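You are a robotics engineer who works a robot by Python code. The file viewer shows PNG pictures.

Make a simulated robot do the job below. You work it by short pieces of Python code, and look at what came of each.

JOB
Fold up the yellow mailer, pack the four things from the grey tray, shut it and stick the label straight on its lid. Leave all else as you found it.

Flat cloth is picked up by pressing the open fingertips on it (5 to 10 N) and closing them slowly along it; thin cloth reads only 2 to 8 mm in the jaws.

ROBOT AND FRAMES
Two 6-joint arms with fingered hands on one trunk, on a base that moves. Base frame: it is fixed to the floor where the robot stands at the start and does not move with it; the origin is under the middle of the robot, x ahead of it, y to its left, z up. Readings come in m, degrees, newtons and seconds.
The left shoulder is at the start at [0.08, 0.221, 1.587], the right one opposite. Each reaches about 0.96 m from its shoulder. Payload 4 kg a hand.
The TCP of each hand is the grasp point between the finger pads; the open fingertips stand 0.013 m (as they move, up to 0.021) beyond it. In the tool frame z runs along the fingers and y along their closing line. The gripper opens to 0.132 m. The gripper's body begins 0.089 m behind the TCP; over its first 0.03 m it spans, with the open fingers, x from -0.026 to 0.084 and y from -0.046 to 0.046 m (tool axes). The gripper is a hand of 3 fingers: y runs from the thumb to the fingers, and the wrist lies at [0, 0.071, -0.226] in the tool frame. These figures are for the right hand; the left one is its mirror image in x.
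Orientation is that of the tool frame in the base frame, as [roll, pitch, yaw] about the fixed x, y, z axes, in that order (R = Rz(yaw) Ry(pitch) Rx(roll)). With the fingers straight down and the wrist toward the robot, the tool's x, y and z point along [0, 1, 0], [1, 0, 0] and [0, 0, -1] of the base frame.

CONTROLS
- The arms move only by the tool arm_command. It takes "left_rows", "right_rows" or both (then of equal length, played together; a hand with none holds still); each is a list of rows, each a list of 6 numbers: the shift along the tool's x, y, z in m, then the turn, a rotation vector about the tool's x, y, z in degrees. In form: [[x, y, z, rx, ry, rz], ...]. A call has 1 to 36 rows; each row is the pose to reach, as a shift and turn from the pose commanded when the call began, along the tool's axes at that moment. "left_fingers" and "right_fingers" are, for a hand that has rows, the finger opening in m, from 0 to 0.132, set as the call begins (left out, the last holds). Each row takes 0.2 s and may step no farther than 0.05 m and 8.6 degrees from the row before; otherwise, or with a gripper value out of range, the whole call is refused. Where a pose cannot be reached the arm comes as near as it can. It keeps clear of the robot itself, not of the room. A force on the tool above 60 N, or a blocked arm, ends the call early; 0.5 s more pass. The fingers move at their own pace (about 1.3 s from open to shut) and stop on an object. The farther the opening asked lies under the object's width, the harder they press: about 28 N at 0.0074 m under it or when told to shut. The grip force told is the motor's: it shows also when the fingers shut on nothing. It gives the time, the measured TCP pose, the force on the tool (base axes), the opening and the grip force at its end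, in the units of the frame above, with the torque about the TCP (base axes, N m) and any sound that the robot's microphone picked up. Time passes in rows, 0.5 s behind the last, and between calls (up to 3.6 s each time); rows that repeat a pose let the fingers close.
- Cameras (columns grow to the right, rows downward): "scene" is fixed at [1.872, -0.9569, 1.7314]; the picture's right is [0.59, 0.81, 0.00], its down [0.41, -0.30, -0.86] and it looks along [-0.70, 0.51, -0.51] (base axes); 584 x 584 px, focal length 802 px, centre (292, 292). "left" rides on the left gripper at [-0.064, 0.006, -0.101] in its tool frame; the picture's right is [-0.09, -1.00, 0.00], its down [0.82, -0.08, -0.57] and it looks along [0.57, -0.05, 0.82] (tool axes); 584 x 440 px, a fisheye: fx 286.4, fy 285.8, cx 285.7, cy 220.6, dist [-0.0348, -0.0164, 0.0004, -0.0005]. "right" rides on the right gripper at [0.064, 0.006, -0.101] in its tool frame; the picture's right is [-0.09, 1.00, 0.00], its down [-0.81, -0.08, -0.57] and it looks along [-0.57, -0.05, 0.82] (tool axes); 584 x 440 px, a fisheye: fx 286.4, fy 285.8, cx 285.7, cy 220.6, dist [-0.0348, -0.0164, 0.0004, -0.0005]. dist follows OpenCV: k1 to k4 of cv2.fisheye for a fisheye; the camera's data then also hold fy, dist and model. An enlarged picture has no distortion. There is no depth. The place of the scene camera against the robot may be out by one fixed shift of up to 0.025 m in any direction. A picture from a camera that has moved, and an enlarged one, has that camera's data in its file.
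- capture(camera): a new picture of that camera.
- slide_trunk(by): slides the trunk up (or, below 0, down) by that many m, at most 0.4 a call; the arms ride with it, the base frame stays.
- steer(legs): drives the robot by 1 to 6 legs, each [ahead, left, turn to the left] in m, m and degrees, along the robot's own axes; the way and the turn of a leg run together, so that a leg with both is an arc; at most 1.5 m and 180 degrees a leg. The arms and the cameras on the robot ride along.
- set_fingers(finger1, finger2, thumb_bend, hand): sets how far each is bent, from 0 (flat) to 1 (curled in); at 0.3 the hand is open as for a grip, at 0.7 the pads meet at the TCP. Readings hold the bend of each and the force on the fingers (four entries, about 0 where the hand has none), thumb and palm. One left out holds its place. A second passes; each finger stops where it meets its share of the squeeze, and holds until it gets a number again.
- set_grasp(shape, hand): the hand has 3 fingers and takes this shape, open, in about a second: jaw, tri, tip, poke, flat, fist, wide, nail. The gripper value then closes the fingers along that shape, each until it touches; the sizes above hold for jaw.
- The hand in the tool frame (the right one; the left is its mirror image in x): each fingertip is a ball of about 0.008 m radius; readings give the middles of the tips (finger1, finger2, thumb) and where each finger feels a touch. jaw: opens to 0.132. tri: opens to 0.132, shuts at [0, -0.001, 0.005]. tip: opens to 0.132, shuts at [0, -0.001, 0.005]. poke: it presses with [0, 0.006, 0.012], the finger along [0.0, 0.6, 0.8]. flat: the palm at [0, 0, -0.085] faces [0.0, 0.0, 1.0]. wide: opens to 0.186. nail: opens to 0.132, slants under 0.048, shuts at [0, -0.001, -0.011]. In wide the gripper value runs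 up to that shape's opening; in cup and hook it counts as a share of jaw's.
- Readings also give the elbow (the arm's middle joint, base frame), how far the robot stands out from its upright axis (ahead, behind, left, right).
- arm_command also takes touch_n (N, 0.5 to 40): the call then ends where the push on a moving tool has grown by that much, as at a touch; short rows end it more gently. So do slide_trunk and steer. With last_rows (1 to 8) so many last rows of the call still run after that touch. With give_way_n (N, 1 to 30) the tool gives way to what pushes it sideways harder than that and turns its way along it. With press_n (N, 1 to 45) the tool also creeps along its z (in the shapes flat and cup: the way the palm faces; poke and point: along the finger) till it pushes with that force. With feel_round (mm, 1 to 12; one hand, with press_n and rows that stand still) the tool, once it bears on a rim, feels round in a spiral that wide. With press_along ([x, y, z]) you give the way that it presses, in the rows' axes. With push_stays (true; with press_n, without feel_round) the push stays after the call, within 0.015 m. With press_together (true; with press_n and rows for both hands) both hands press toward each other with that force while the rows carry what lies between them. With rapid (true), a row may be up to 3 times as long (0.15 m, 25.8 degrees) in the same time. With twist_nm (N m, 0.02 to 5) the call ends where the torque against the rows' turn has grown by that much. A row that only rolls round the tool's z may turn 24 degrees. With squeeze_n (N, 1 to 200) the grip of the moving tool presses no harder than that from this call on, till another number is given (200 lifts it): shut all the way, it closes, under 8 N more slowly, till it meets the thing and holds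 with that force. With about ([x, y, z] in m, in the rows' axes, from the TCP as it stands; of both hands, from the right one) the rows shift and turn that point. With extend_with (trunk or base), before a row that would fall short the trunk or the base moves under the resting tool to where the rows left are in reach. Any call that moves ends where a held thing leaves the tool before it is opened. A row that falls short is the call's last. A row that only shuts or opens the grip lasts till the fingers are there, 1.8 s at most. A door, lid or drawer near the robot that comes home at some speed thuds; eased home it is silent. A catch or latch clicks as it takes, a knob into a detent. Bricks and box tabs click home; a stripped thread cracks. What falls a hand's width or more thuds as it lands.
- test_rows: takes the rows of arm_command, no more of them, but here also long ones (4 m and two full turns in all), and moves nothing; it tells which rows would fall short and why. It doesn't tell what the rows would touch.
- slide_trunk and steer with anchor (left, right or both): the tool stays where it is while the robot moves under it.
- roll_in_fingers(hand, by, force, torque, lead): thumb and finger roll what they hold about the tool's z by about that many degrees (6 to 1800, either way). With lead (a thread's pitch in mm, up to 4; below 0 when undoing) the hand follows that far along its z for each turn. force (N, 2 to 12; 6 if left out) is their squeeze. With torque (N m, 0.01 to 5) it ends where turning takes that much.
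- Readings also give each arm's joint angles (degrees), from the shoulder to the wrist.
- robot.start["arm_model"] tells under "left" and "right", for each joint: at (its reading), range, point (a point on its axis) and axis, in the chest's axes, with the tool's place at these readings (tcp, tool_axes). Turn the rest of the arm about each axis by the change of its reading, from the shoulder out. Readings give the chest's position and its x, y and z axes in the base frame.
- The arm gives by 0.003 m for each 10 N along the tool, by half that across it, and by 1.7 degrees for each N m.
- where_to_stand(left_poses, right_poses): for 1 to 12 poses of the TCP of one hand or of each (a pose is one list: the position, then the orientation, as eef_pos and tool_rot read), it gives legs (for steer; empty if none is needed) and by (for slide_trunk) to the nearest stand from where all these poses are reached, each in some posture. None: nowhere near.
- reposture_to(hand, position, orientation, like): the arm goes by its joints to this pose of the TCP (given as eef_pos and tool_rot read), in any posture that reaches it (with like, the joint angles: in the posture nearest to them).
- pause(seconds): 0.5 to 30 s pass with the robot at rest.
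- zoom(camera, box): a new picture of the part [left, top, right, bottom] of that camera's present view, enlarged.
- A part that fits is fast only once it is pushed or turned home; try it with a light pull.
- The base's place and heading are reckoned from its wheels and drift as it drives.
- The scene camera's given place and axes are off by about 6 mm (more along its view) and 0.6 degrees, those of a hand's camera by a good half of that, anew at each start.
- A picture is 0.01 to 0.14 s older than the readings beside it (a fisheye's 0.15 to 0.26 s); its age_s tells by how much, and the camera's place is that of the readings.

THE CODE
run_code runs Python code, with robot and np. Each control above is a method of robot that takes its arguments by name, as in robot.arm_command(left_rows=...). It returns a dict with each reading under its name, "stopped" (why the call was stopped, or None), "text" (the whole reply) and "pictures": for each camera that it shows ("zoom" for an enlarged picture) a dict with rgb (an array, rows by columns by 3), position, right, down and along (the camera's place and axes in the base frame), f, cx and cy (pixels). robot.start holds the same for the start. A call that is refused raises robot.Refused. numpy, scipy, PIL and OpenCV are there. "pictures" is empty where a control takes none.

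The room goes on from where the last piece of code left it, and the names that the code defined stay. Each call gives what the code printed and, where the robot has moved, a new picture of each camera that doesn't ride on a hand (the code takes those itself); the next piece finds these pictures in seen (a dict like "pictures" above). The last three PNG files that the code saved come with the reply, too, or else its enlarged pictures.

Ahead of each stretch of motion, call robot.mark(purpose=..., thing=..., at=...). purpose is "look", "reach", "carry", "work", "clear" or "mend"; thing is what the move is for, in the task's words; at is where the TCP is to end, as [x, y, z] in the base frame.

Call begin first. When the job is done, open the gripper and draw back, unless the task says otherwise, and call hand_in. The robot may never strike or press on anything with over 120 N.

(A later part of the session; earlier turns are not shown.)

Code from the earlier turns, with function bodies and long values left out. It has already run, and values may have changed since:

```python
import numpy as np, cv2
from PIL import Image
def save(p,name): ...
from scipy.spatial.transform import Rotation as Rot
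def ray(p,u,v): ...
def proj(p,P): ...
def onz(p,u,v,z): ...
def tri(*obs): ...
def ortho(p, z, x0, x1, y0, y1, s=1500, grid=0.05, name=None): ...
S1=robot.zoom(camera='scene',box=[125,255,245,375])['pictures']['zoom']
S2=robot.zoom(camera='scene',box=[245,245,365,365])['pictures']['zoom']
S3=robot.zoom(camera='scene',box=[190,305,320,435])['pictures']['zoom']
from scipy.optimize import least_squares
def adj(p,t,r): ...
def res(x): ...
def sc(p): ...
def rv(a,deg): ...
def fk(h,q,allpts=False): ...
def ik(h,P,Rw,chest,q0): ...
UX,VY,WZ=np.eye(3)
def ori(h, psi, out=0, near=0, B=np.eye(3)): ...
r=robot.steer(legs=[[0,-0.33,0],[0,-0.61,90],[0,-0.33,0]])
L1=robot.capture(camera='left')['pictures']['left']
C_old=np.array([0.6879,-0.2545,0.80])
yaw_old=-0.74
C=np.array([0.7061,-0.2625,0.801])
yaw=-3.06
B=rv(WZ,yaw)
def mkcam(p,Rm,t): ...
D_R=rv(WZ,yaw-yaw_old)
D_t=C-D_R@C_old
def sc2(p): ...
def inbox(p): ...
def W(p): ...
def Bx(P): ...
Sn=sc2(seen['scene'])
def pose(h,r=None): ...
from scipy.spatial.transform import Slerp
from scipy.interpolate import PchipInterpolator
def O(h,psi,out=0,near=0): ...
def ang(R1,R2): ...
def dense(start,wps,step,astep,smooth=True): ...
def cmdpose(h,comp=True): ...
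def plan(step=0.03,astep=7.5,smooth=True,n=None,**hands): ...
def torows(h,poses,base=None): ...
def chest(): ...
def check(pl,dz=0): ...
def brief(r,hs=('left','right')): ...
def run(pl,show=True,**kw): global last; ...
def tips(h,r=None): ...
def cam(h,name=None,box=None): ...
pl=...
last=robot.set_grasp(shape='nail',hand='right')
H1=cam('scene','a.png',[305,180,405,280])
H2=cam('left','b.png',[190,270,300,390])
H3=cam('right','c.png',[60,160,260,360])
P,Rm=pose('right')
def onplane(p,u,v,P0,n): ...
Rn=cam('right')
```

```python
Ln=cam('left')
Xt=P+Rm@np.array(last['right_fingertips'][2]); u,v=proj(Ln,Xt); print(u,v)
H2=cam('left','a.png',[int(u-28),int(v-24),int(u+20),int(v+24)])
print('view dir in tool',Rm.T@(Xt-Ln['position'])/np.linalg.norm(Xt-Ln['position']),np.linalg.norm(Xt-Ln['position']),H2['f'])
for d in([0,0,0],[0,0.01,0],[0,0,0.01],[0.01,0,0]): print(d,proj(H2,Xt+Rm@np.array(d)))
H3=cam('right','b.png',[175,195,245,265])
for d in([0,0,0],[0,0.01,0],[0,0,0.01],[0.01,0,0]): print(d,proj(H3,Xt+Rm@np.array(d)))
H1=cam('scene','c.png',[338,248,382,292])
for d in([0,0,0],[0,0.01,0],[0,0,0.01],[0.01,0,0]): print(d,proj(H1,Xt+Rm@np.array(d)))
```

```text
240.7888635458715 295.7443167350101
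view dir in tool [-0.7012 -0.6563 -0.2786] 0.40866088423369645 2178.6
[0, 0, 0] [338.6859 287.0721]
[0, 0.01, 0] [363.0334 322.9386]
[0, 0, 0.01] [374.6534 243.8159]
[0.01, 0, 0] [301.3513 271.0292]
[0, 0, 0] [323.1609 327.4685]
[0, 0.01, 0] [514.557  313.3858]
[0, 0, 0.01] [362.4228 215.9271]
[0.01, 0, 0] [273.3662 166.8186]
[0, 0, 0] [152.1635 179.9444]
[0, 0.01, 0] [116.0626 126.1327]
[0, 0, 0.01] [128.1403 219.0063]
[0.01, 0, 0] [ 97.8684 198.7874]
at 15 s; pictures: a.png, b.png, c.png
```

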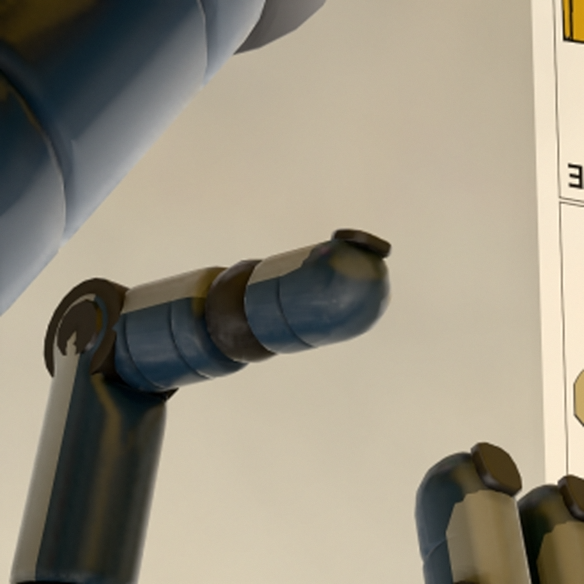

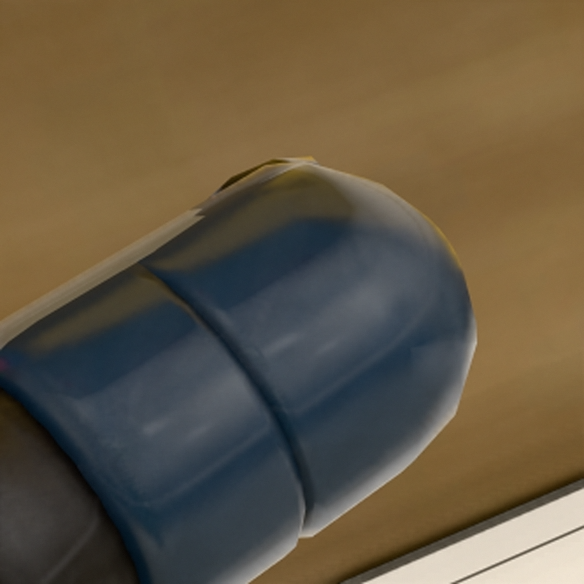

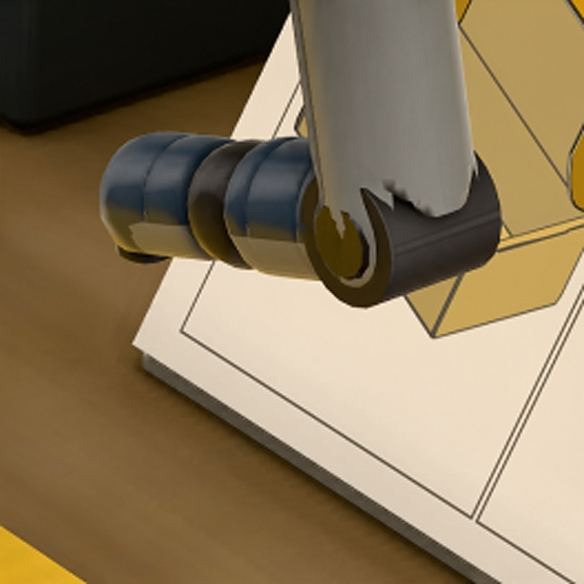

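```python
FT=np.array([0,0.030,-0.0117]); TT=np.array([0,-0.0303,-0.012])   # nail shape at 0.044: finger tips, thumb tip
def at(p,Rm,pt=(0,0,0),step=None):
    o=(W(p)-Rm@np.asarray(pt,float),Rm)
    return o+(step,) if step else o
Rf=O('right',-5,0,33); Rh=O('left',-80,20,0)
pl=plan(left=[at([-0.055,0.02,0.137+0.035],Rh)], right=[at([0.06,-0.152,0.137+0.02],Rf,FT)],step=0.035)
check(pl)
robot.mark(purpose='reach',thing='front wall of the yellow mailer',at=list(at([0.06,-0.152,0.02],Rf,FT)[0]))
run(pl)
last=robot.slide_trunk(by=-0.137); brief(last)
print(tips('right'),tips('left'),last['chest position'])
Lc=cam('left','a.png');Rc=cam('right','b.png')
ortho(inbox(Rc),0,-0.14,0.2,-0.16,0.14,s=2500,grid=0.02,name='c.png');
```

```text
left rows 14 err 0.0 min margin (21, array([-19.,   5.,   0.,  90., -21., -94., -84.])) end [-19.   5.   0.  90. -21. -94. -84.]
right rows 14 err 0.0 min margin (26, array([ -6.,  24.,   0.,  68., -14., -89., -87.])) end [-68. -23.   0. 101. -76. -71. -79.]
every row is in reach
left fingertips at the last pose, as now bent (base frame): [[0.658, -0.252, 0.97], [0.663, -0.228, 0.971], [0.647, -0.236, 0.966]]
right fingertips at the last pose, as now bent (base frame): [[0.77, -0.418, 0.957], [0.746, -0.415, 0.959], [0.766, -0.367, 0.992]]
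left tcp [-0.0551  0.0216  0.1713] F [-0.7257  0.4619  0.5   ] w 0.0 ff [0.1, 0.1, 0.0, 0.0, 0.0, 0.1]
right tcp [ 0.0639 -0.1205  0.1635] F [-0.2996 -0.016   0.4   ] w 0.0439 ff [0.1, 0.0, 0.1, 0.1, 0.0, 0.0]
t 18.0 stopped None ["left joints allow a turn about the tool's z of: [80.0, -40.0]", "right joints allow a turn about the tool's z of: [280.0, -50.0]"]
left tcp [-0.055   0.0202  0.036 ] F [ 0.016  -0.2996 -0.2   ] w 0.0 ff [0.1, 0.0, 0.0, 0.0, 0.1, 0.1]
right tcp [ 0.064  -0.121   0.0271] F [0.1784 0.4101 0.    ] w 0.0439 ff [0.0, 0.0, 0.1, 0.1, 0.0, 0.0]
t 20.4 stopped None []
[[ 0.0745 -0.1533  0.0201]
 [ 0.0492 -0.1517  0.0213]
 [ 0.0666 -0.102   0.0535]] [[-0.0537  0.0075  0.0332]
 [-0.0508  0.0318  0.0342]
 [-0.053   0.0196  0.0364]] [0.721, -0.7208, 1.4511]
at 20 s; pictures: scene, a.png, b.png, c.png
```

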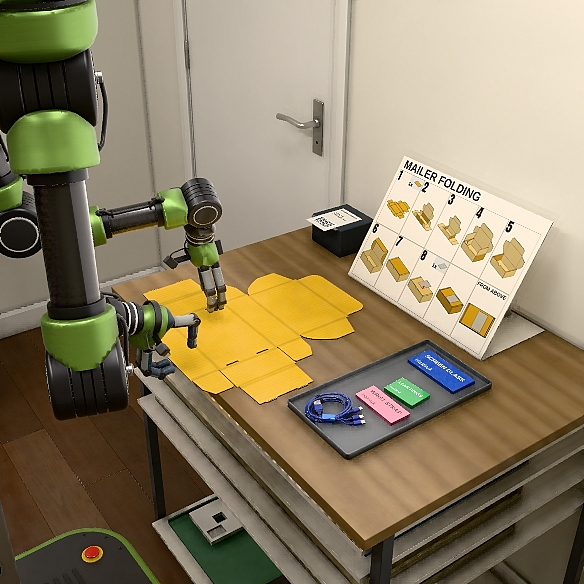

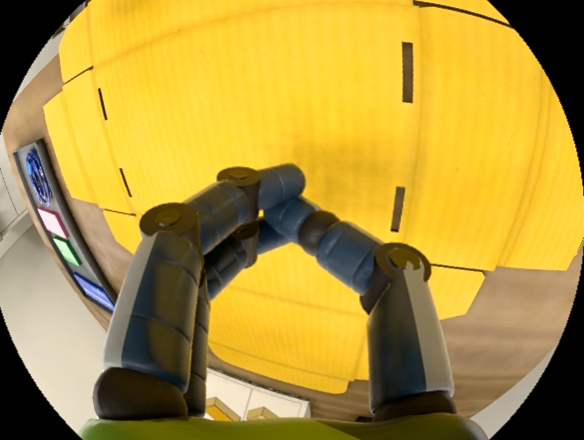

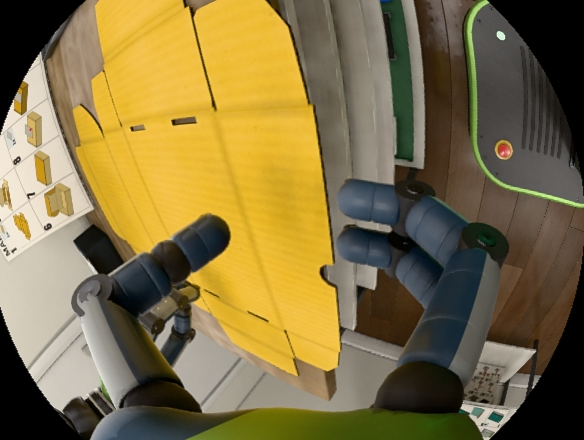

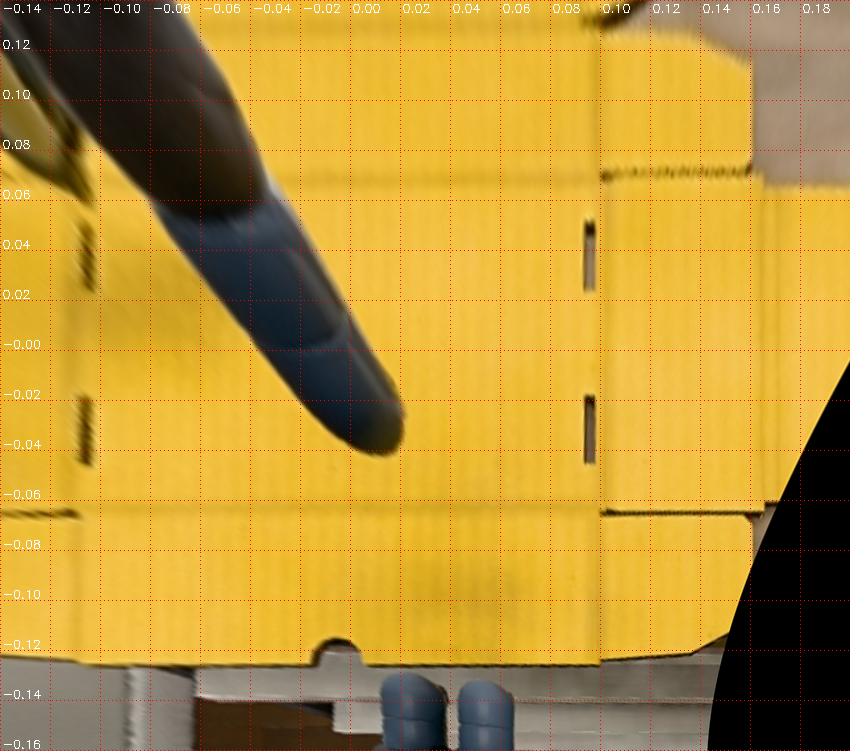

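```python
robot.mark(purpose='work',thing='base of the yellow mailer (hold it down)',at=list(W([-0.055,0.02,0.011])))
pl=plan(left=[at([-0.055,0.02,0.004],Rh)],step=0.006)
run(pl,touch_n=4); print(tips('left'))
def hold(h,n=15,rows=3,d=(0,0,-1),**kw):
    global last
    P,Rm=pose(h)
    last=robot.arm_command(**{h+'_rows':[[0,0,0,0,0,0]]*rows},press_n=n,push_stays=True,press_along=[float(x) for x in Rm.T@(B@np.array(d,float))],**kw)
    brief(last,[h]); print(tips(h))
hold('left',14)
print(last['left_fingertips'])
```

```text
left tcp [-0.0569  0.0202  0.0148] F [-1.0824 -0.3583  2.    ] w 0.0 ff [0.1, 0.1, 0.0, 0.0, 0.0, 0.0]
t 22.1 stopped stopped in row 6 (left hand): the force on the tool changed by as much as was asked; the commanded pose now lies on the row's line, as far along as the tool got ["left joints allow a turn about the tool's z of: [80.0, -50.0]", "stopped in row 6 (left hand): the force on the tool changed by as much as was asked; the commanded pose now lies on the row's line, as far along as the tool got"]
[[-0.0556  0.0075  0.012 ]
 [-0.0528  0.0318  0.0129]
 [-0.0549  0.0196  0.0152]]
left tcp [-0.0561  0.0203  0.0137] F [ 0.8538 -2.8585 14.5   ] w 0.0 ff [24.5, 0.0, 0.1, 0.0, 0.1, 0.0]
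t 22.9 stopped None ["left joints allow a turn about the tool's z of: [80.0, -50.0]"]
[[-0.0569  0.0086  0.0117]
 [-0.052   0.0319  0.0118]
 [-0.0541  0.0198  0.0141]]
[[-0.0118, 0.0007, 0.0017], [0.012, 0.0011, 0.0031], [-0.0002, 0.002, 0.0003]]
at 23 s; pictures: scene
```

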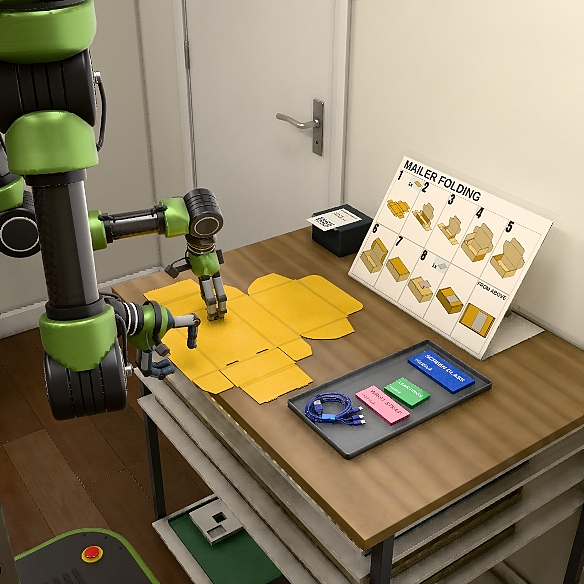

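```python
from scipy.ndimage import map_coordinates
# outline segments (box frame), listed so that the card is on the left of the direction for the right half
segR=[((0.0,-0.1310),(0.1055,-0.1310)),((0.144,-0.1268),(0.169,-0.1125)),((0.169,-0.1125),(0.169,-0.076)),
((0.179,-0.0640),(0.241,-0.0612)),((0.241,-0.018),(0.241,0.018)),((0.241,0.0612),(0.179,0.0640)),
((0.169,0.076),(0.169,0.1125)),((0.169,0.1125),(0.144,0.1265)),((0.1525,0.191),(0.1525,0.236)),((0.1525,0.236),(0.100,0.2545)),
((0.093,0.265),(0.093,0.297)),((0.07,0.320),(0,0.320))]
EP=[]
for a,b in segR:
    a=np.array(a);b=np.array(b);d=(b-a)/np.linalg.norm(b-a);n=np.array([d[1],-d[0]])
    for s_ in np.linspace(0.2,0.8,4):
        p=a+(b-a)*s_
        EP.append((p,n));EP.append((p*[-1,1],n*[-1,1]))
def yel(p):
    im=p['rgb'].astype(float); return (im[...,0]-im[...,2])*(im[...,0]>120)
def edges(p,pc,Cc,Bc,rng=0.008):
    Y=yel(p); out=[]; s_=np.linspace(-rng,rng,81)
    for e,n in EP:
        Pp=Cc+(np.c_[e[0]+s_*n[0],e[1]+s_*n[1],0*s_])@Bc.T
        if (Pp[40]-pc['position'])@pc['along']<0.02: continue
        uv=proj(pc,Pp)
        if uv.min()<3 or uv[:,0].max()>Y.shape[1]-4 or uv[:,1].max()>Y.shape[0]-4: continue
        if p.get('model')=='fisheye' and np.hypot(uv[:,0]-p['cx'],uv[:,1]-p['cy']).max()>285: continue
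        y=map_coordinates(Y,[uv[:,1],uv[:,0]],order=1)
        hi=np.median(y[:10]); lo=np.median(y[-10:])
        if hi<120 or lo>hi-50: continue
        k=np.argmax(y<(hi+lo)/2)
        if k>0: out.append((e,n,uv[k],np.linalg.norm(uv[-1]-uv[0])/(2*rng)))
    return out
NOM={'left':(np.array([-0.064,0.006,-0.101]),),'right':(np.array([0.064,0.006,-0.101]),)}
def camfix(p,x):
    A=np.stack([p['right'],p['down'],p['along']],1)
    return adj(p,A@x[:3],A@x[3:6])
Lc2=cam('left')
views=[('left',L1),('left',Ln),('left',Lc),('left',Lc2),('right',Rn),('right',Rc)]
x=np.zeros(16)
for it in range(3):
    Cc=C+x[:3];Bc=rv(WZ,yaw+np.degrees(x[3]))
    E=[edges(p,camfix(p,x[4:10] if h=='left' else x[10:16]),Cc,Bc,0.012 if it==0 else 0.006) for h,p in views]
    def res(x):
        Cc=C+x[:3];Bc=rv(WZ,yaw+np.degrees(x[3]));o=[]
        for (h,p),ee in zip(views,E):
            pc=camfix(p,x[4:10] if h=='left' else x[10:16])
            for e,n,uv,sc_ in ee:
                q=Bc.T@(onz(pc,*uv,Cc[2])-Cc); o.append((q[:2]-e)@n/np.hypot(0.7/sc_,0.0007))
        for k in(4,10): o+=list(x[k:k+3]/0.0015)+list(x[k+3:k+6]/np.radians(0.2))
        return np.array(o)
    s=least_squares(res,x,loss='soft_l1',x_scale=0.003); x=s.x
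    print([len(e) for e in E],np.median(abs(s.fun)),x[:3],np.degrees(x[3]),x[4:7],np.degrees(x[7:10]),x[10:13],np.degrees(x[13:]))
xb=x.copy()
```

```text
[48, 65, 52, 45, 56, 67] 0.36039427856398254 [-0.0017  0.0003  0.0028] -0.09748755773808654 [-0.0003 -0.0003 -0.0032] [-0.1603 -0.0405  0.207 ] [ 0.0029  0.0022 -0.0078] [ 0.2256 -0.2205  0.2037]
[47, 65, 52, 44, 56, 58] 0.3017517828484169 [-0.0017  0.0002  0.0028] -0.09686535140811633 [-0.0003 -0.0004 -0.0033] [-0.1647 -0.0347  0.2001] [ 0.0032  0.0024 -0.0079] [ 0.2517 -0.2512  0.2158]
[46, 65, 52, 44, 56, 58] 0.31379514975784556 [-0.0018  0.0001  0.0027] -0.08320993662890987 [-0.0003 -0.0005 -0.0033] [-0.1684 -0.0282  0.1934] [ 0.0032  0.0023 -0.0079] [ 0.2453 -0.2447  0.2064]
at 23 s; pictures: none, as the robot has not moved
```

```python
C=C+xb[:3]; yaw+=np.degrees(xb[3]); B=rv(WZ,yaw)
D_R=rv(WZ,yaw-yaw_old); D_t=C-D_R@C_old
FIX={'left':xb[4:10],'right':xb[10:16]}
def cam(h,name=None,box=None):
    p=(robot.zoom(camera=h,box=box)['pictures']['zoom'] if box else robot.capture(camera=h)['pictures'][h])
    p=sc2(p) if h=='scene' else camfix(p,FIX[h])
    if name: save(p,name)
    return p
print(C,yaw,tips('right'))
Rf=O('right',-5,0,33)
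def fw(th,rho=0.054,off=0.0105,u=0.06):
    t=np.radians(th); return [u,-0.0673-rho*np.cos(t)-off*np.sin(t),-0.001+rho*np.sin(t)-off*np.cos(t)]
w=[at([0.06,-0.146,-0.012],Rf,FT,0.016),at([0.06,-0.123,-0.016],Rf,FT,0.012)]+[at(fw(t),Rf,FT,0.012) for t in range(10,116,15)]
pl=plan(right=w); check(pl)
robot.mark(purpose='work',thing='front wall of the yellow mailer',at=list(w[-1][0]))
run(pl); print(tips('right'))
cam('right','a.png');cam('scene','b.png',[120,240,280,400]);
```

```text
[ 0.7043 -0.2624  0.8037] -3.14320993662891 [[ 0.0764 -0.1538  0.0178]
 [ 0.051  -0.1523  0.019 ]
 [ 0.0682 -0.1027  0.0513]]
right rows 14 err 0.0 min margin (39, array([-68., -22.,   0.,  96., -77., -70., -76.])) end [-48. -17.   0. 102. -72. -53. -94.]
every row is in reach
right fingertips at the last pose, as now bent (base frame): [[0.773, -0.319, 0.855], [0.749, -0.316, 0.856], [0.769, -0.267, 0.889]]
right tcp [ 0.0623 -0.0201  0.06  ] F [-0.258  -4.4208 -0.3   ] w 0.0435 ff [0.0, 4.0, 0.0, 0.0, 0.0, 0.0]
t 26.3 stopped None ["right joints allow a turn about the tool's z of: [300.0, -40.0]"]
[[ 0.0718 -0.0505  0.0526]
 [ 0.0479 -0.0491  0.0559]
 [ 0.0647 -0.0012  0.0864]]
at 26 s; pictures: scene, a.png, b.png
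```

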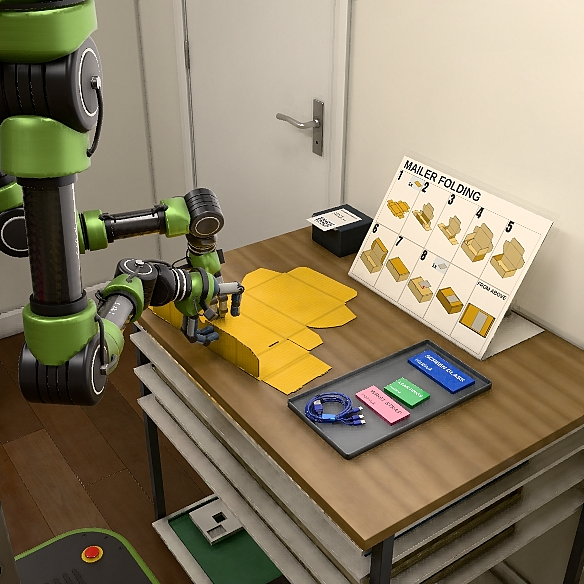

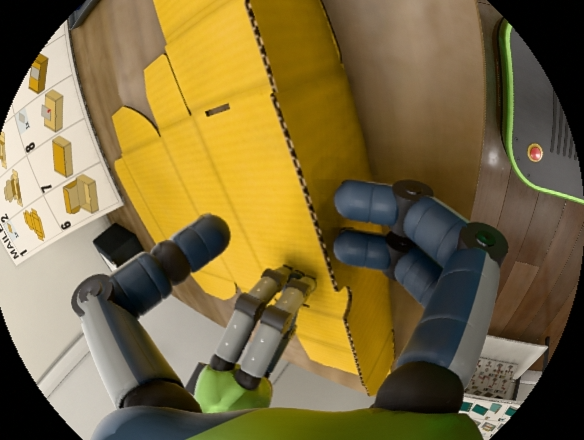

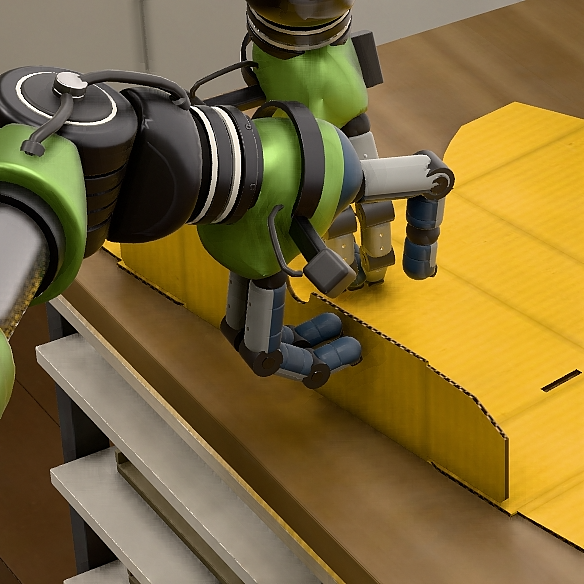

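```python
brief(last)
Sx=cam('scene',None,[125,215,375,465]); Lx=cam('left','a.png'); Rx=cam('right')
ortho(inbox(Sx),0,-0.3,0.3,-0.16,0.36,s=1800,grid=0.02,name='b.png')
ortho(inbox(Lx),0,-0.3,0.3,-0.16,0.36,s=1800,grid=0.02,name='c.png');
```

```text
left tcp [-0.0538  0.0233  0.0105] F [ 0.6014  3.6384 14.2   ] w 0.0 ff [25.0, 0.0, 0.1, 0.1, 0.1, 0.0]
right tcp [ 0.0623 -0.0201  0.06  ] F [-0.258  -4.4208 -0.3   ] w 0.0435 ff [0.0, 4.0, 0.0, 0.0, 0.0, 0.0]
t 26.3 stopped None ["right joints allow a turn about the tool's z of: [300.0, -40.0]"]
at 26 s; pictures: a.png, b.png, c.png
```

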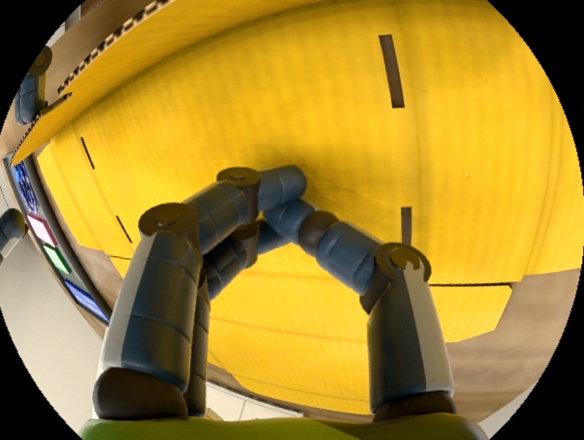

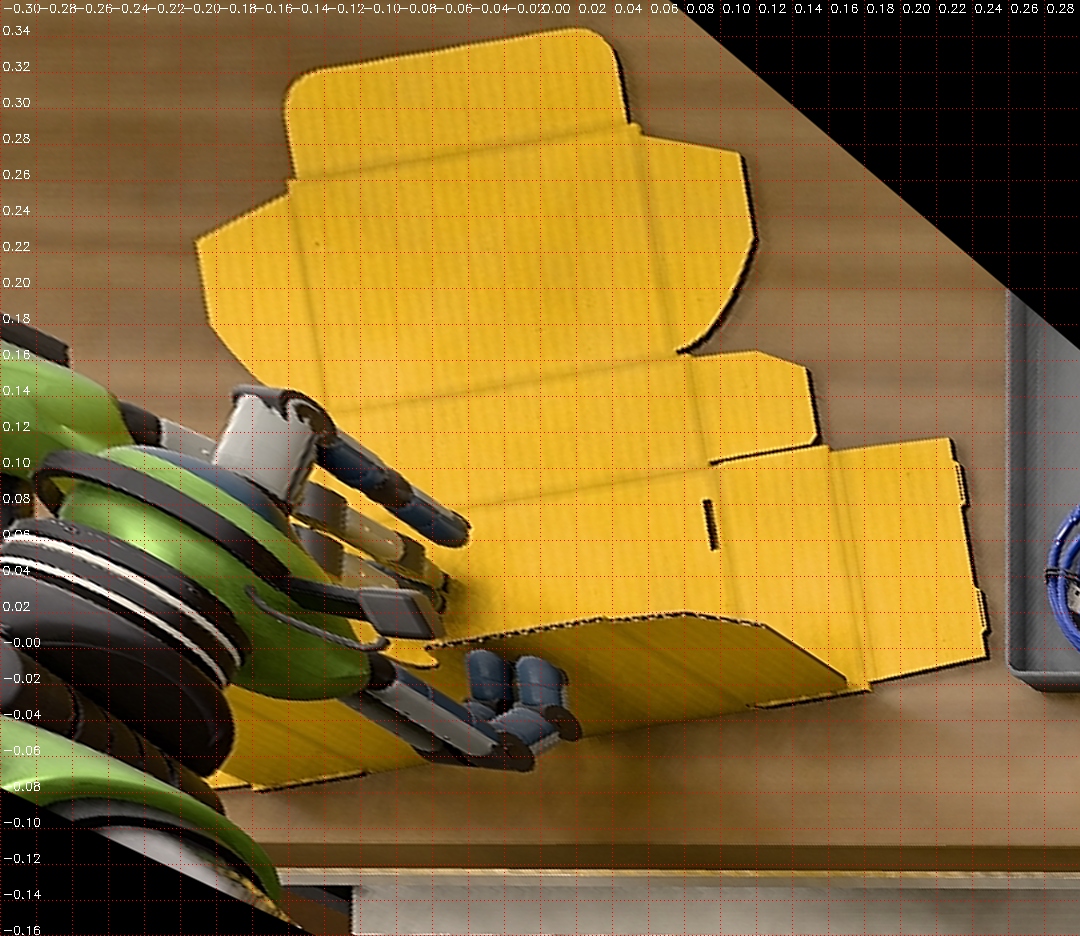

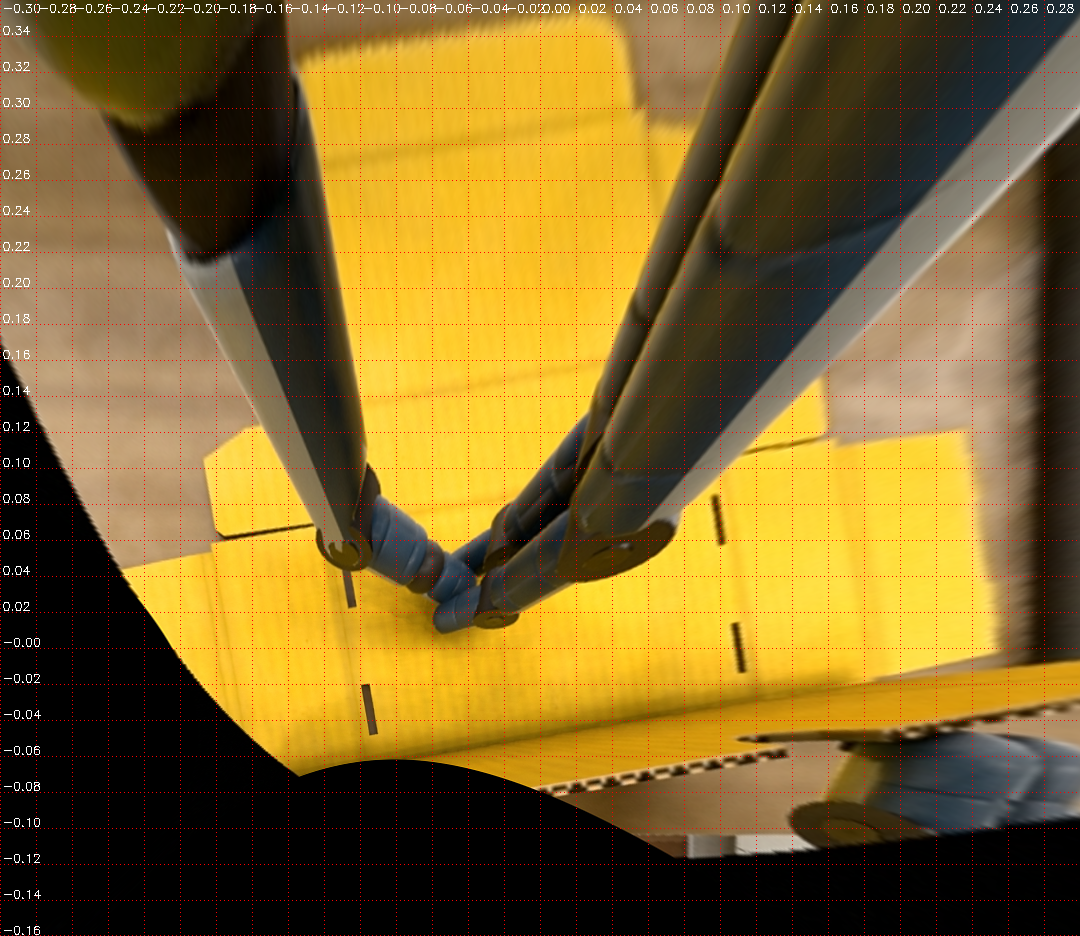

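```python
C0,B0,yaw0=C.copy(),B.copy(),yaw
EPall=list(EP)
def fitbox(views,guess=None,sel=lambda e:True,apply=True):
    global C,B,yaw,EP
    EP=[e for e in EPall if sel(e[0])]
    g=np.array(guess if guess is not None else [0,0,0],float)
    Cc=W([g[0],g[1],0]); x=np.array([Cc[0],Cc[1],np.radians(yaw+g[2])])
    for it in range(3):
        Cc=np.array([x[0],x[1],C[2]]);Bc=rv(WZ,np.degrees(x[2]))
        E=[edges(p,p,Cc,Bc,0.01 if it==0 else 0.005) for p in views]
        def res(x):
            Cc=np.array([x[0],x[1],C[2]]);Bc=rv(WZ,np.degrees(x[2]))
            return np.array([((Bc.T@(onz(p,*uv,Cc[2])-Cc))[:2]-e)@n/np.hypot(0.7/s_,0.0007) for p,ee in zip(views,E) for e,n,uv,s_ in ee])
        s=least_squares(res,x,loss='soft_l1',x_scale=0.003); x=s.x
    Cn=np.array([x[0],x[1],C[2]]); print('n',[len(e) for e in E],'res',round(np.median(abs(s.fun)),2),'shift',Bx(Cn),'turn',round(np.degrees(x[2])-yaw,2),'C',Cn,'yaw',round(np.degrees(x[2]),2))
    if apply: C=Cn; yaw=np.degrees(x[2]); B=rv(WZ,yaw)
fitbox([Sx],[-0.002,0.016,9.3],lambda e:e[1]>-0.07)
# wire model of the mailer
def panels(a):
    g=lambda k:a.get(k,0); out={}
    def hinge(T,p,ax,deg):
        Rm=rv(ax,deg); M=np.eye(4); M[:3,:3]=Rm; M[:3,3]=np.array(p)-Rm@np.array(p); return T@M
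    def add(n,T,pts): out[n]=(np.c_[np.array(pts),np.zeros(len(pts)),np.ones(len(pts))]@T.T)[:,:3]
    I=np.eye(4); hz=-0.001
    add('base',I,[(-.109,-.0673),(.109,-.0673),(.109,.0673),(-.109,.0673)])
    Tf=hinge(I,[0,-.0673,hz],-UX,g('f')); add('f',Tf,[(-.1055,-.0673),(.1055,-.0673),(.1055,-.131),(-.1055,-.131)])
    Tb=hinge(I,[0,.0673,hz],UX,g('b')); add('b',Tb,[(-.1055,.0673),(.1055,.0673),(.1055,.1305),(-.1055,.1305)])
    Tl=hinge(Tb,[0,.1305,hz],UX,g('l')); add('l',Tl,[(-.098,.1305),(.098,.1305),(.098,.2615),(-.098,.2615)])
    Tt=hinge(Tl,[0,.2615,hz],UX,g('t')); add('t',Tt,[(-.093,.2615),(.093,.2615),(.093,.30),(.087,.314),(.073,.32),(-.073,.32),(-.087,.314),(-.093,.30)])
    for s_,k in((1,'R'),(-1,'L')):
        m=lambda pts:[(s_*x,y) for x,y in pts]
        ear=[(.1055,.0705),(.165,.0705),(.169,.076),(.169,.1125),(.144,.1265),(.1055,.129)]
        add('eb'+k,hinge(Tb,[s_*.1055,0,hz],-s_*VY,g('eb'+k)),m(ear))
        add('ef'+k,hinge(Tf,[s_*.1055,0,hz],-s_*VY,g('ef'+k)),m([(x,-y) for x,y in ear]))
        add('w'+k,hinge(Tl,[s_*.098,0,hz],-s_*VY,g('w'+k)),m([(.098,.133),(.11,.137),(.123,.146),(.137,.163),(.1525,.19),(.1525,.236),(.098,.255)]))
        To=hinge(I,[s_*.109,0,hz],-s_*VY,g('o'+k)); add('o'+k,To,m([(.109,-.0685),(.173,-.0685),(.173,.0685),(.109,.0685)]))
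        Tm=hinge(To,[s_*.173,0,hz],-s_*VY,g('i'+k)/2); Ti=hinge(Tm,[s_*.179,0,hz],-s_*VY,g('i'+k)/2)
        add('i'+k,Ti,m([(.179,-.064),(.241,-.061),(.241,.061),(.179,.064)]))
    return out
def overlay(p,a,name,scale=1.5):
    im=cv2.resize(p['rgb'],None,fx=scale,fy=scale,interpolation=cv2.INTER_CUBIC)
    for n,pts in panels(a).items():
        for i in range(len(pts)):
            seg=pts[i]+np.linspace(0,1,12)[:,None]*(pts[(i+1)%len(pts)]-pts[i]); X=C+seg@B.T
            ok=(X-p['position'])@p['along']>0.005
            if ok.sum()<2: continue
            uv=(proj(p,X[ok])+0.5)*scale-0.5
            cv2.polylines(im,[np.round(np.clip(uv,-5000,5000)*8).astype(np.int32)],False,(255,0,0),1,cv2.LINE_AA,3)
    Image.fromarray(im).save(name)
A={'f':90}
overlay(Sx,A,'a.png',1.8); overlay(Rx,A,'b.png'); overlay(Lx,A,'c.png')
print(tips('right'),tips('left'))
```

```text
n [53] res 0.27 shift [-0.0011  0.0172  0.    ] turn 9.39 C [ 0.7041 -0.2451  0.8037] yaw 6.25
[[ 0.0608 -0.0787  0.0526]
 [ 0.0376 -0.0735  0.0559]
 [ 0.062  -0.0289  0.0864]] [[-0.0536  0.0031  0.0084]
 [-0.045   0.0253  0.0095]
 [-0.0492  0.0137  0.0108]]
at 26 s; pictures: a.png, b.png, c.png
```

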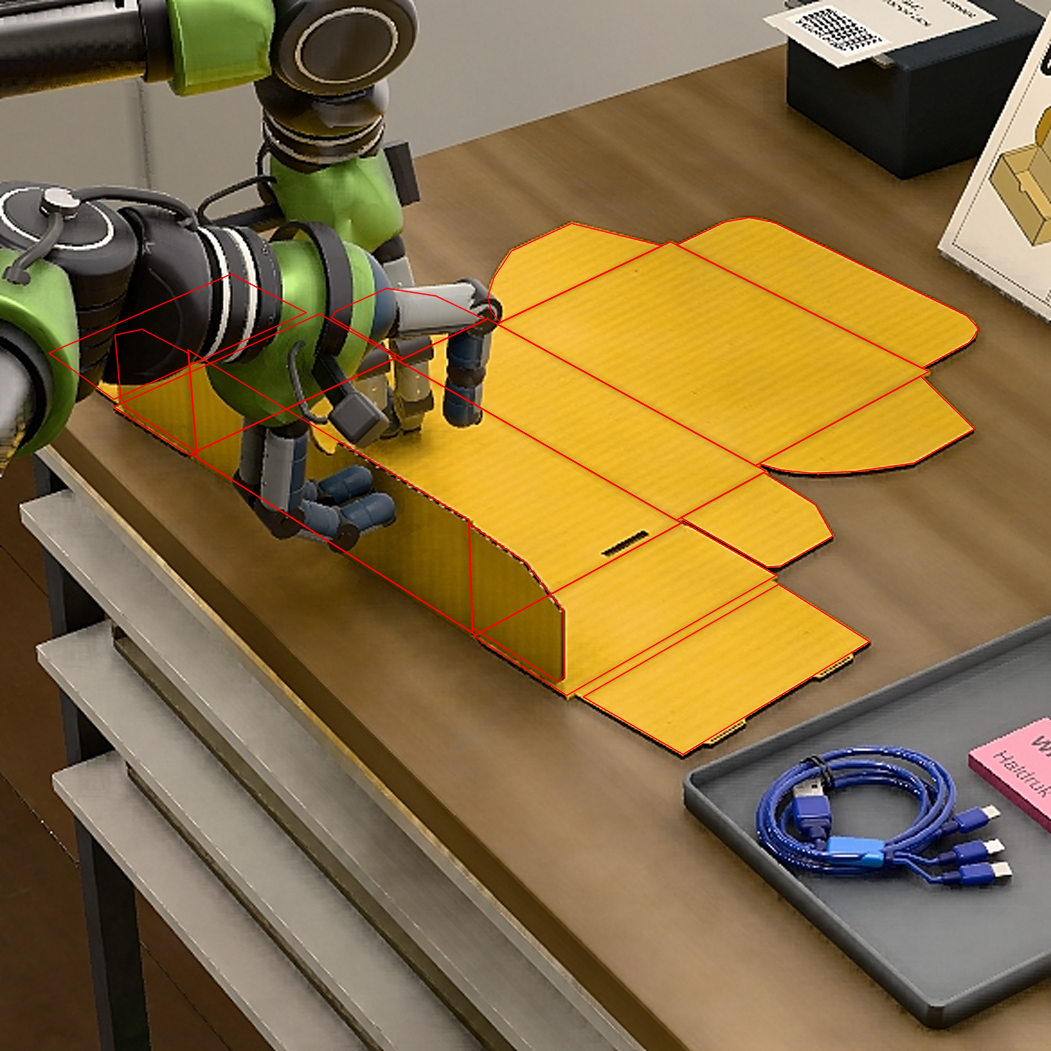

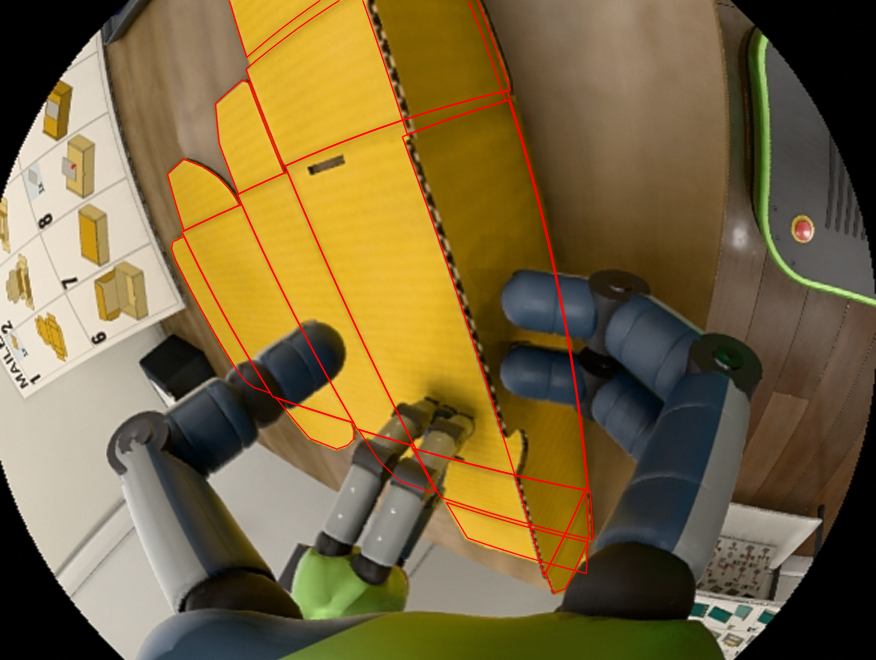

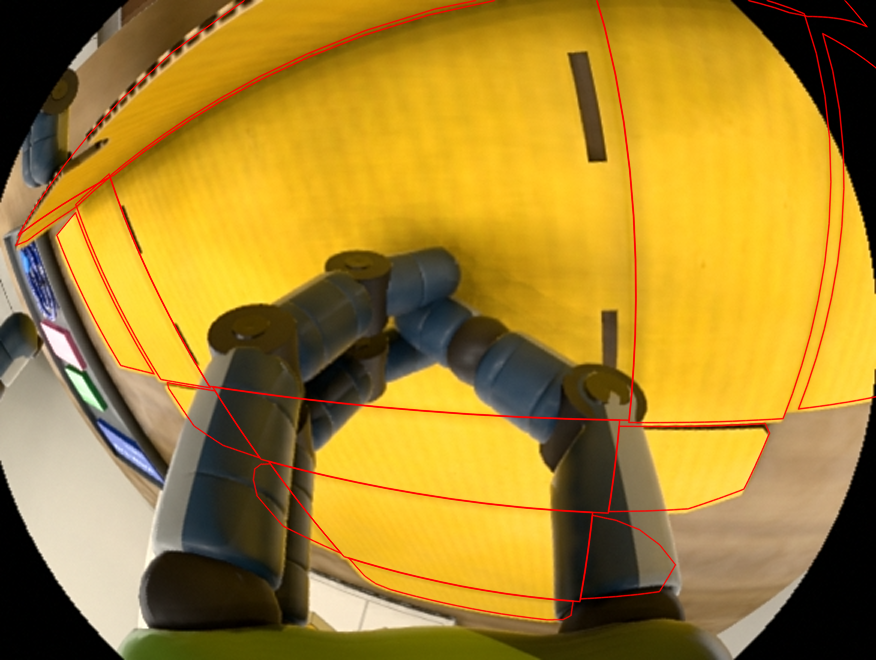

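```python
robot.mark(purpose='work',thing='front wall of the yellow mailer',at=list(at(fw(120,0.054,0.008,0.04),O('right',-5,0,30),FT)[0]))
hold('left',30,rows=2)
Rf=O('right',-3,0,30)
w=[at(fw(t,0.055,0.008,u),Rf,FT,0.008) for t,u in((100,0.046),(110,0.043),(120,0.04))]
pl=plan(right=w); run(pl); print(tips('right'))
Sx=cam('scene',None,[125,215,375,465]); Rx=cam('right')
fitbox([Sx],None,lambda e:e[1]>-0.07)
overlay(Rx,{'f':120},'a.png')
w=[at(fw(t,0.055,0.008,0.04),Rf,FT,0.012) for t in(105,90,75,60)]
robot.mark(purpose='clear',thing='front wall of the yellow mailer',at=list(w[-1][0]))
pl=plan(right=w); run(pl); print(tips('right'))
Sx=cam('scene',None,[125,215,375,465]); Rx=cam('right')
overlay(Rx,{'f':90},'b.png');overlay(Sx,{'f':90},'c.png')
```

```text
left tcp [-0.0507  0.0146  0.0101] F [ 0.595   0.8403 28.2   ] w 0.0 ff [33.1, 0.0, 0.1, 0.1, 0.0, 0.0]
t 27.3 stopped None ["left joints allow a turn about the tool's z of: [80.0, -50.0]"]
[[-0.0538  0.003   0.008 ]
 [-0.0448  0.0254  0.0091]
 [-0.0488  0.0138  0.0104]]
right tcp [ 0.0422 -0.0187  0.0559] F [ 0.7141 -4.5044  0.4   ] w 0.0451 ff [0.2, 4.1, 0.1, 0.0, 0.0, 0.0]
t 28.9 stopped None ["right joints allow a turn about the tool's z of: [310.0, -20.0]"]
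[[ 0.0527 -0.0511  0.0497]
 [ 0.0287 -0.0519  0.0495]
 [ 0.0436  0.0016  0.0813]]
n [52] res 0.25 shift [-0.0001  0.0001  0.    ] turn -0.02 C [ 0.704  -0.2451  0.8037] yaw 6.23
right tcp [ 0.0398 -0.0669  0.0461] F [-0.6814 -1.6357 -0.7   ] w 0.0439 ff [0.1, 0.6, 0.1, 0.0, 0.0, 0.1]
t 31.1 stopped None ["right joints allow a turn about the tool's z of: [310.0, -20.0]"]
[[ 0.0507 -0.0992  0.0398]
 [ 0.0267 -0.098   0.0415]
 [ 0.041  -0.0467  0.0716]]
at 31 s; pictures: scene, a.png, b.png, c.png
```

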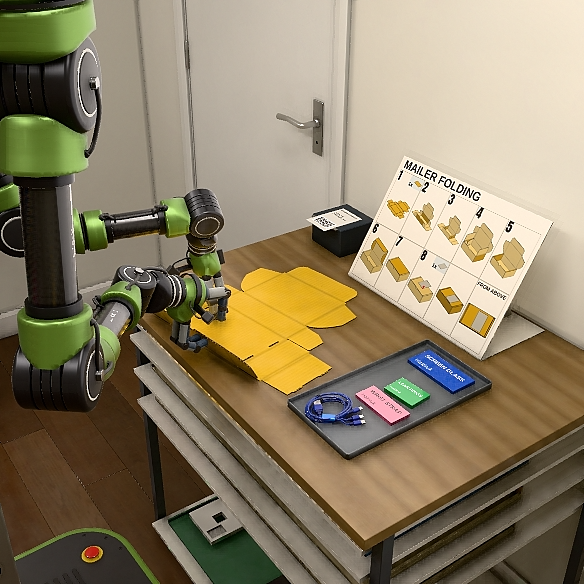

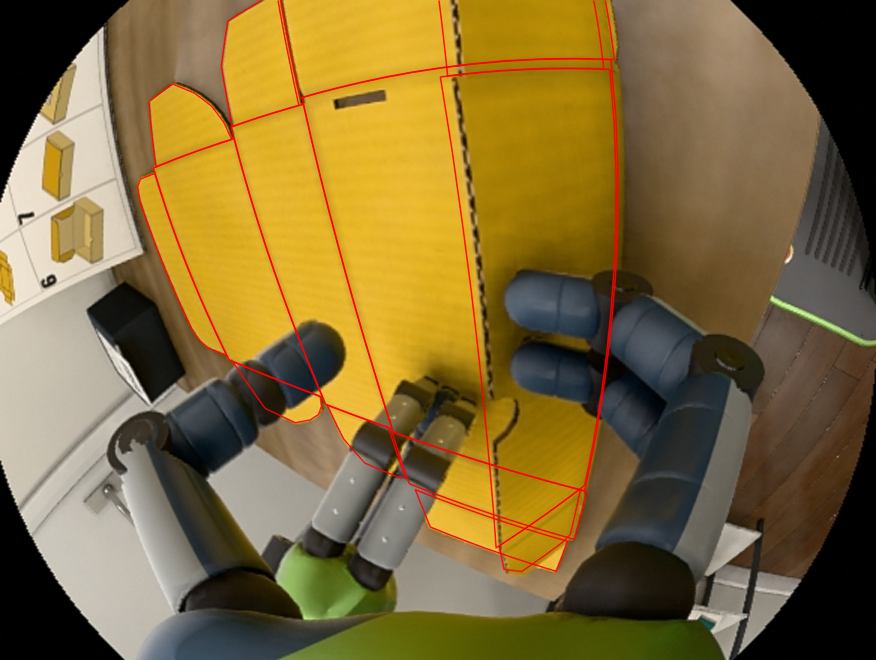

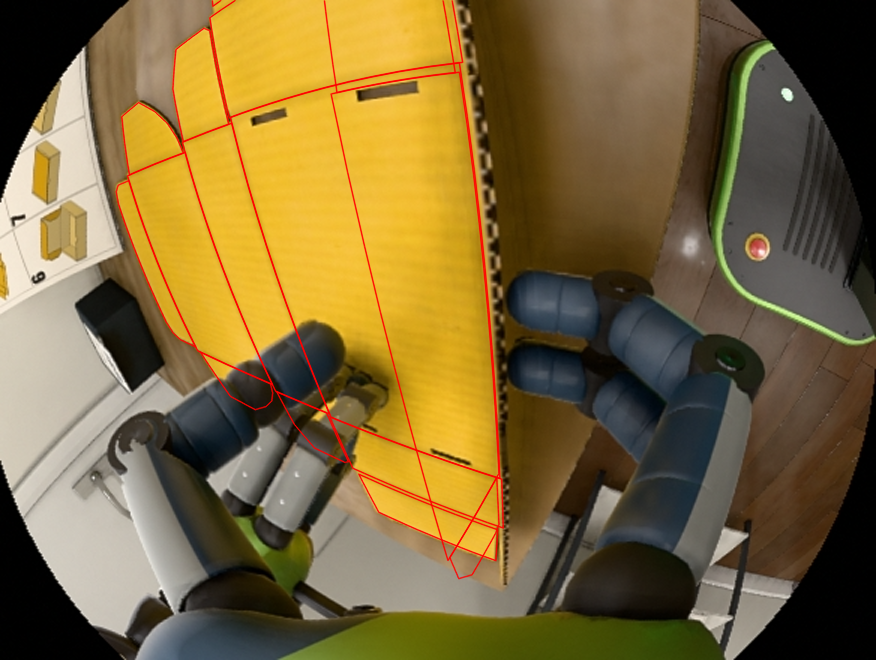

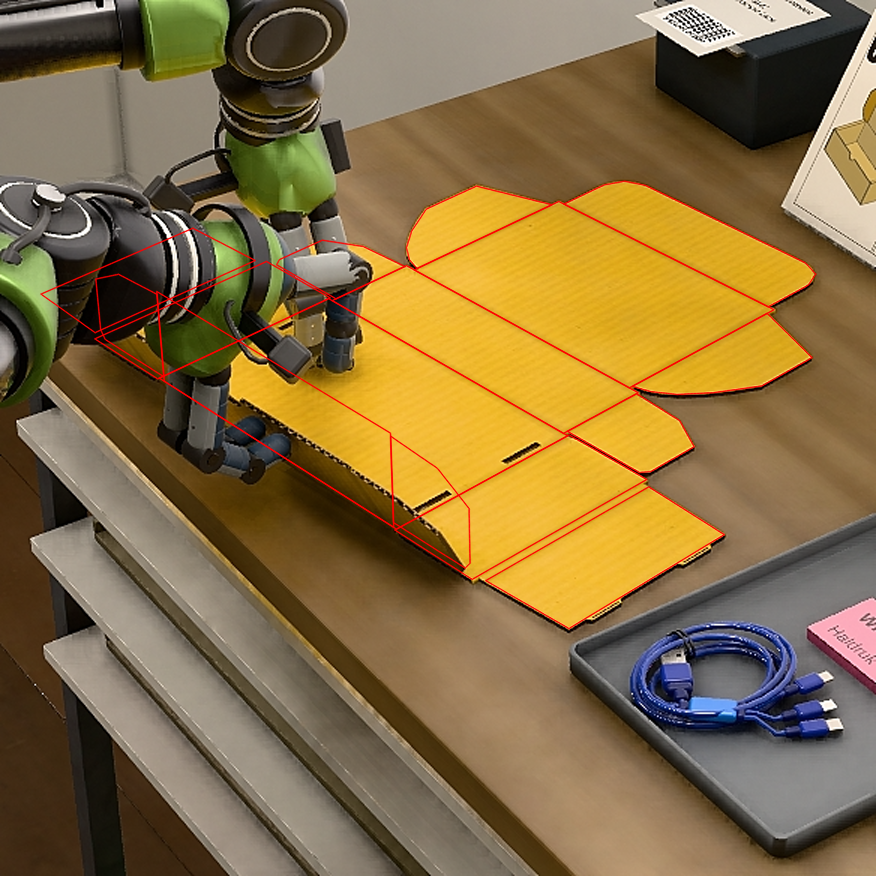

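```python
def chain(base,tip,sg,L1,L2):
    b=np.array(base[1:]);t=np.array(tip[1:]);d=t-b;D=min(np.linalg.norm(d),L1+L2-1e-4);e=d/np.linalg.norm(d)
    a=(L1**2-L2**2+D**2)/(2*D);hh=np.sqrt(max(L1**2-a*a,0));n=np.array([e[1],-e[0]])*sg
    p=b+a*e+hh*n; return np.array([tip[0],p[0],p[1]])
def handsph(h,tp):
    S=[];m=1 if h=='right' else -1
    for i,t in enumerate(tp):
        t=np.array(t); sg=-1 if i==2 else 1
        b=np.array([t[0],sg*0.027,-0.085]); p=chain(b,t,sg,0.054 if i==2 else 0.050,0.051 if i==2 else 0.048)
        nm=['f1','f2','th'][i]
        for s_ in np.linspace(0,1,5): S.append((nm+'p',b+(p-b)*s_,0.012))
        for s_ in (0.25,0.5,0.75): S.append((nm+'d',p+(t-p)*s_,0.0105-0.001*s_))
        S.append((nm+'T',t,0.0085))
    for y,z,r_ in[(-0.017,-0.108,0.029),(0.017,-0.108,0.029),(0.0,-0.125,0.036),(0.012,-0.15,0.036),(0.028,-0.175,0.037),(0.05,-0.2,0.042),(0.071,-0.226,0.06)]: S.append(('palm' if z>-0.16 else 'wrist',np.array([0,y,z]),r_))
    S+=[('cam',np.array([m*0.070,0.006,-0.108]),0.019),('cam',np.array([m*0.048,0.004,-0.118]),0.011),('box',np.array([-m*0.04,0.0,-0.125]),0.016)]
    return S
def polydist(X,pts):
    n=np.cross(pts[1]-pts[0],pts[2]-pts[0]); n/=np.linalg.norm(n)
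    a=pts; b=np.roll(pts,-1,0); e=b-a
    d=X[:,None,:]-a[None]; t=np.clip((d*e).sum(-1)/(e*e).sum(-1),0,1)
    de=np.linalg.norm(d-t[...,None]*e,axis=-1).min(1)
    cr=(np.cross(e[None],d)@n); ins=(cr>=0).all(1)|(cr<=0).all(1)
    return np.where(ins,abs(d[:,0]@n),de)
def hand_world(h,ps,tp):
    S=handsph(h,tp); X=np.array([B.T@(ps[0]+ps[1]@c-C) for _,c,_ in S]); return [s[0] for s in S],X,np.array([s[2] for s in S])
def clear(h,ps,tp,a,other=None,thr=0.008,skip=()):
    nm,X,Rr=hand_world(h,ps,tp); out={}
    def put(k,d):
        if d<thr and k[0] not in skip: out[k]=min(out.get(k,9),d)
    for n,pts in panels(a).items():
        for i,d in enumerate(polydist(X,pts)-Rr): put((nm[i],n),d)
    for i,d in enumerate(X[:,2]+0.0025-Rr): put((nm[i],'table'),d)
    if other:
        n2,X2,R2=hand_world(*other); D=np.linalg.norm(X[:,None]-X2[None],axis=-1)-Rr[:,None]-R2[None]
        i,j=np.unravel_index(D.argmin(),D.shape)
        if D.min()<0.03: out[(nm[i],'OTHER '+n2[j])]=D.min()
    return ' '.join('%s/%s:%d'%(k[0],k[1],round(v*1000)) for k,v in sorted(out.items(),key=lambda kv:kv[1])[:7])
Sx=cam('scene',None,[100,160,280,380]); im=cv2.resize(Sx['rgb'],None,fx=1.6,fy=1.6)
for h in('left','right'):
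    nm,X,Rr=hand_world(h,pose(h),last[h+'_fingertips'])
    for x_,r_ in zip(X,Rr):
        Pw=W(x_); uv=proj(Sx,Pw)*1.6; cv2.circle(im,(int(uv[0]),int(uv[1])),int(1.6*r_*Sx['f']/((Pw-Sx['position'])@Sx['along'])),(255,0,0),1,cv2.LINE_AA)
Image.fromarray(im).save('a.png')
```

```text
at 31 s; pictures: a.png
```

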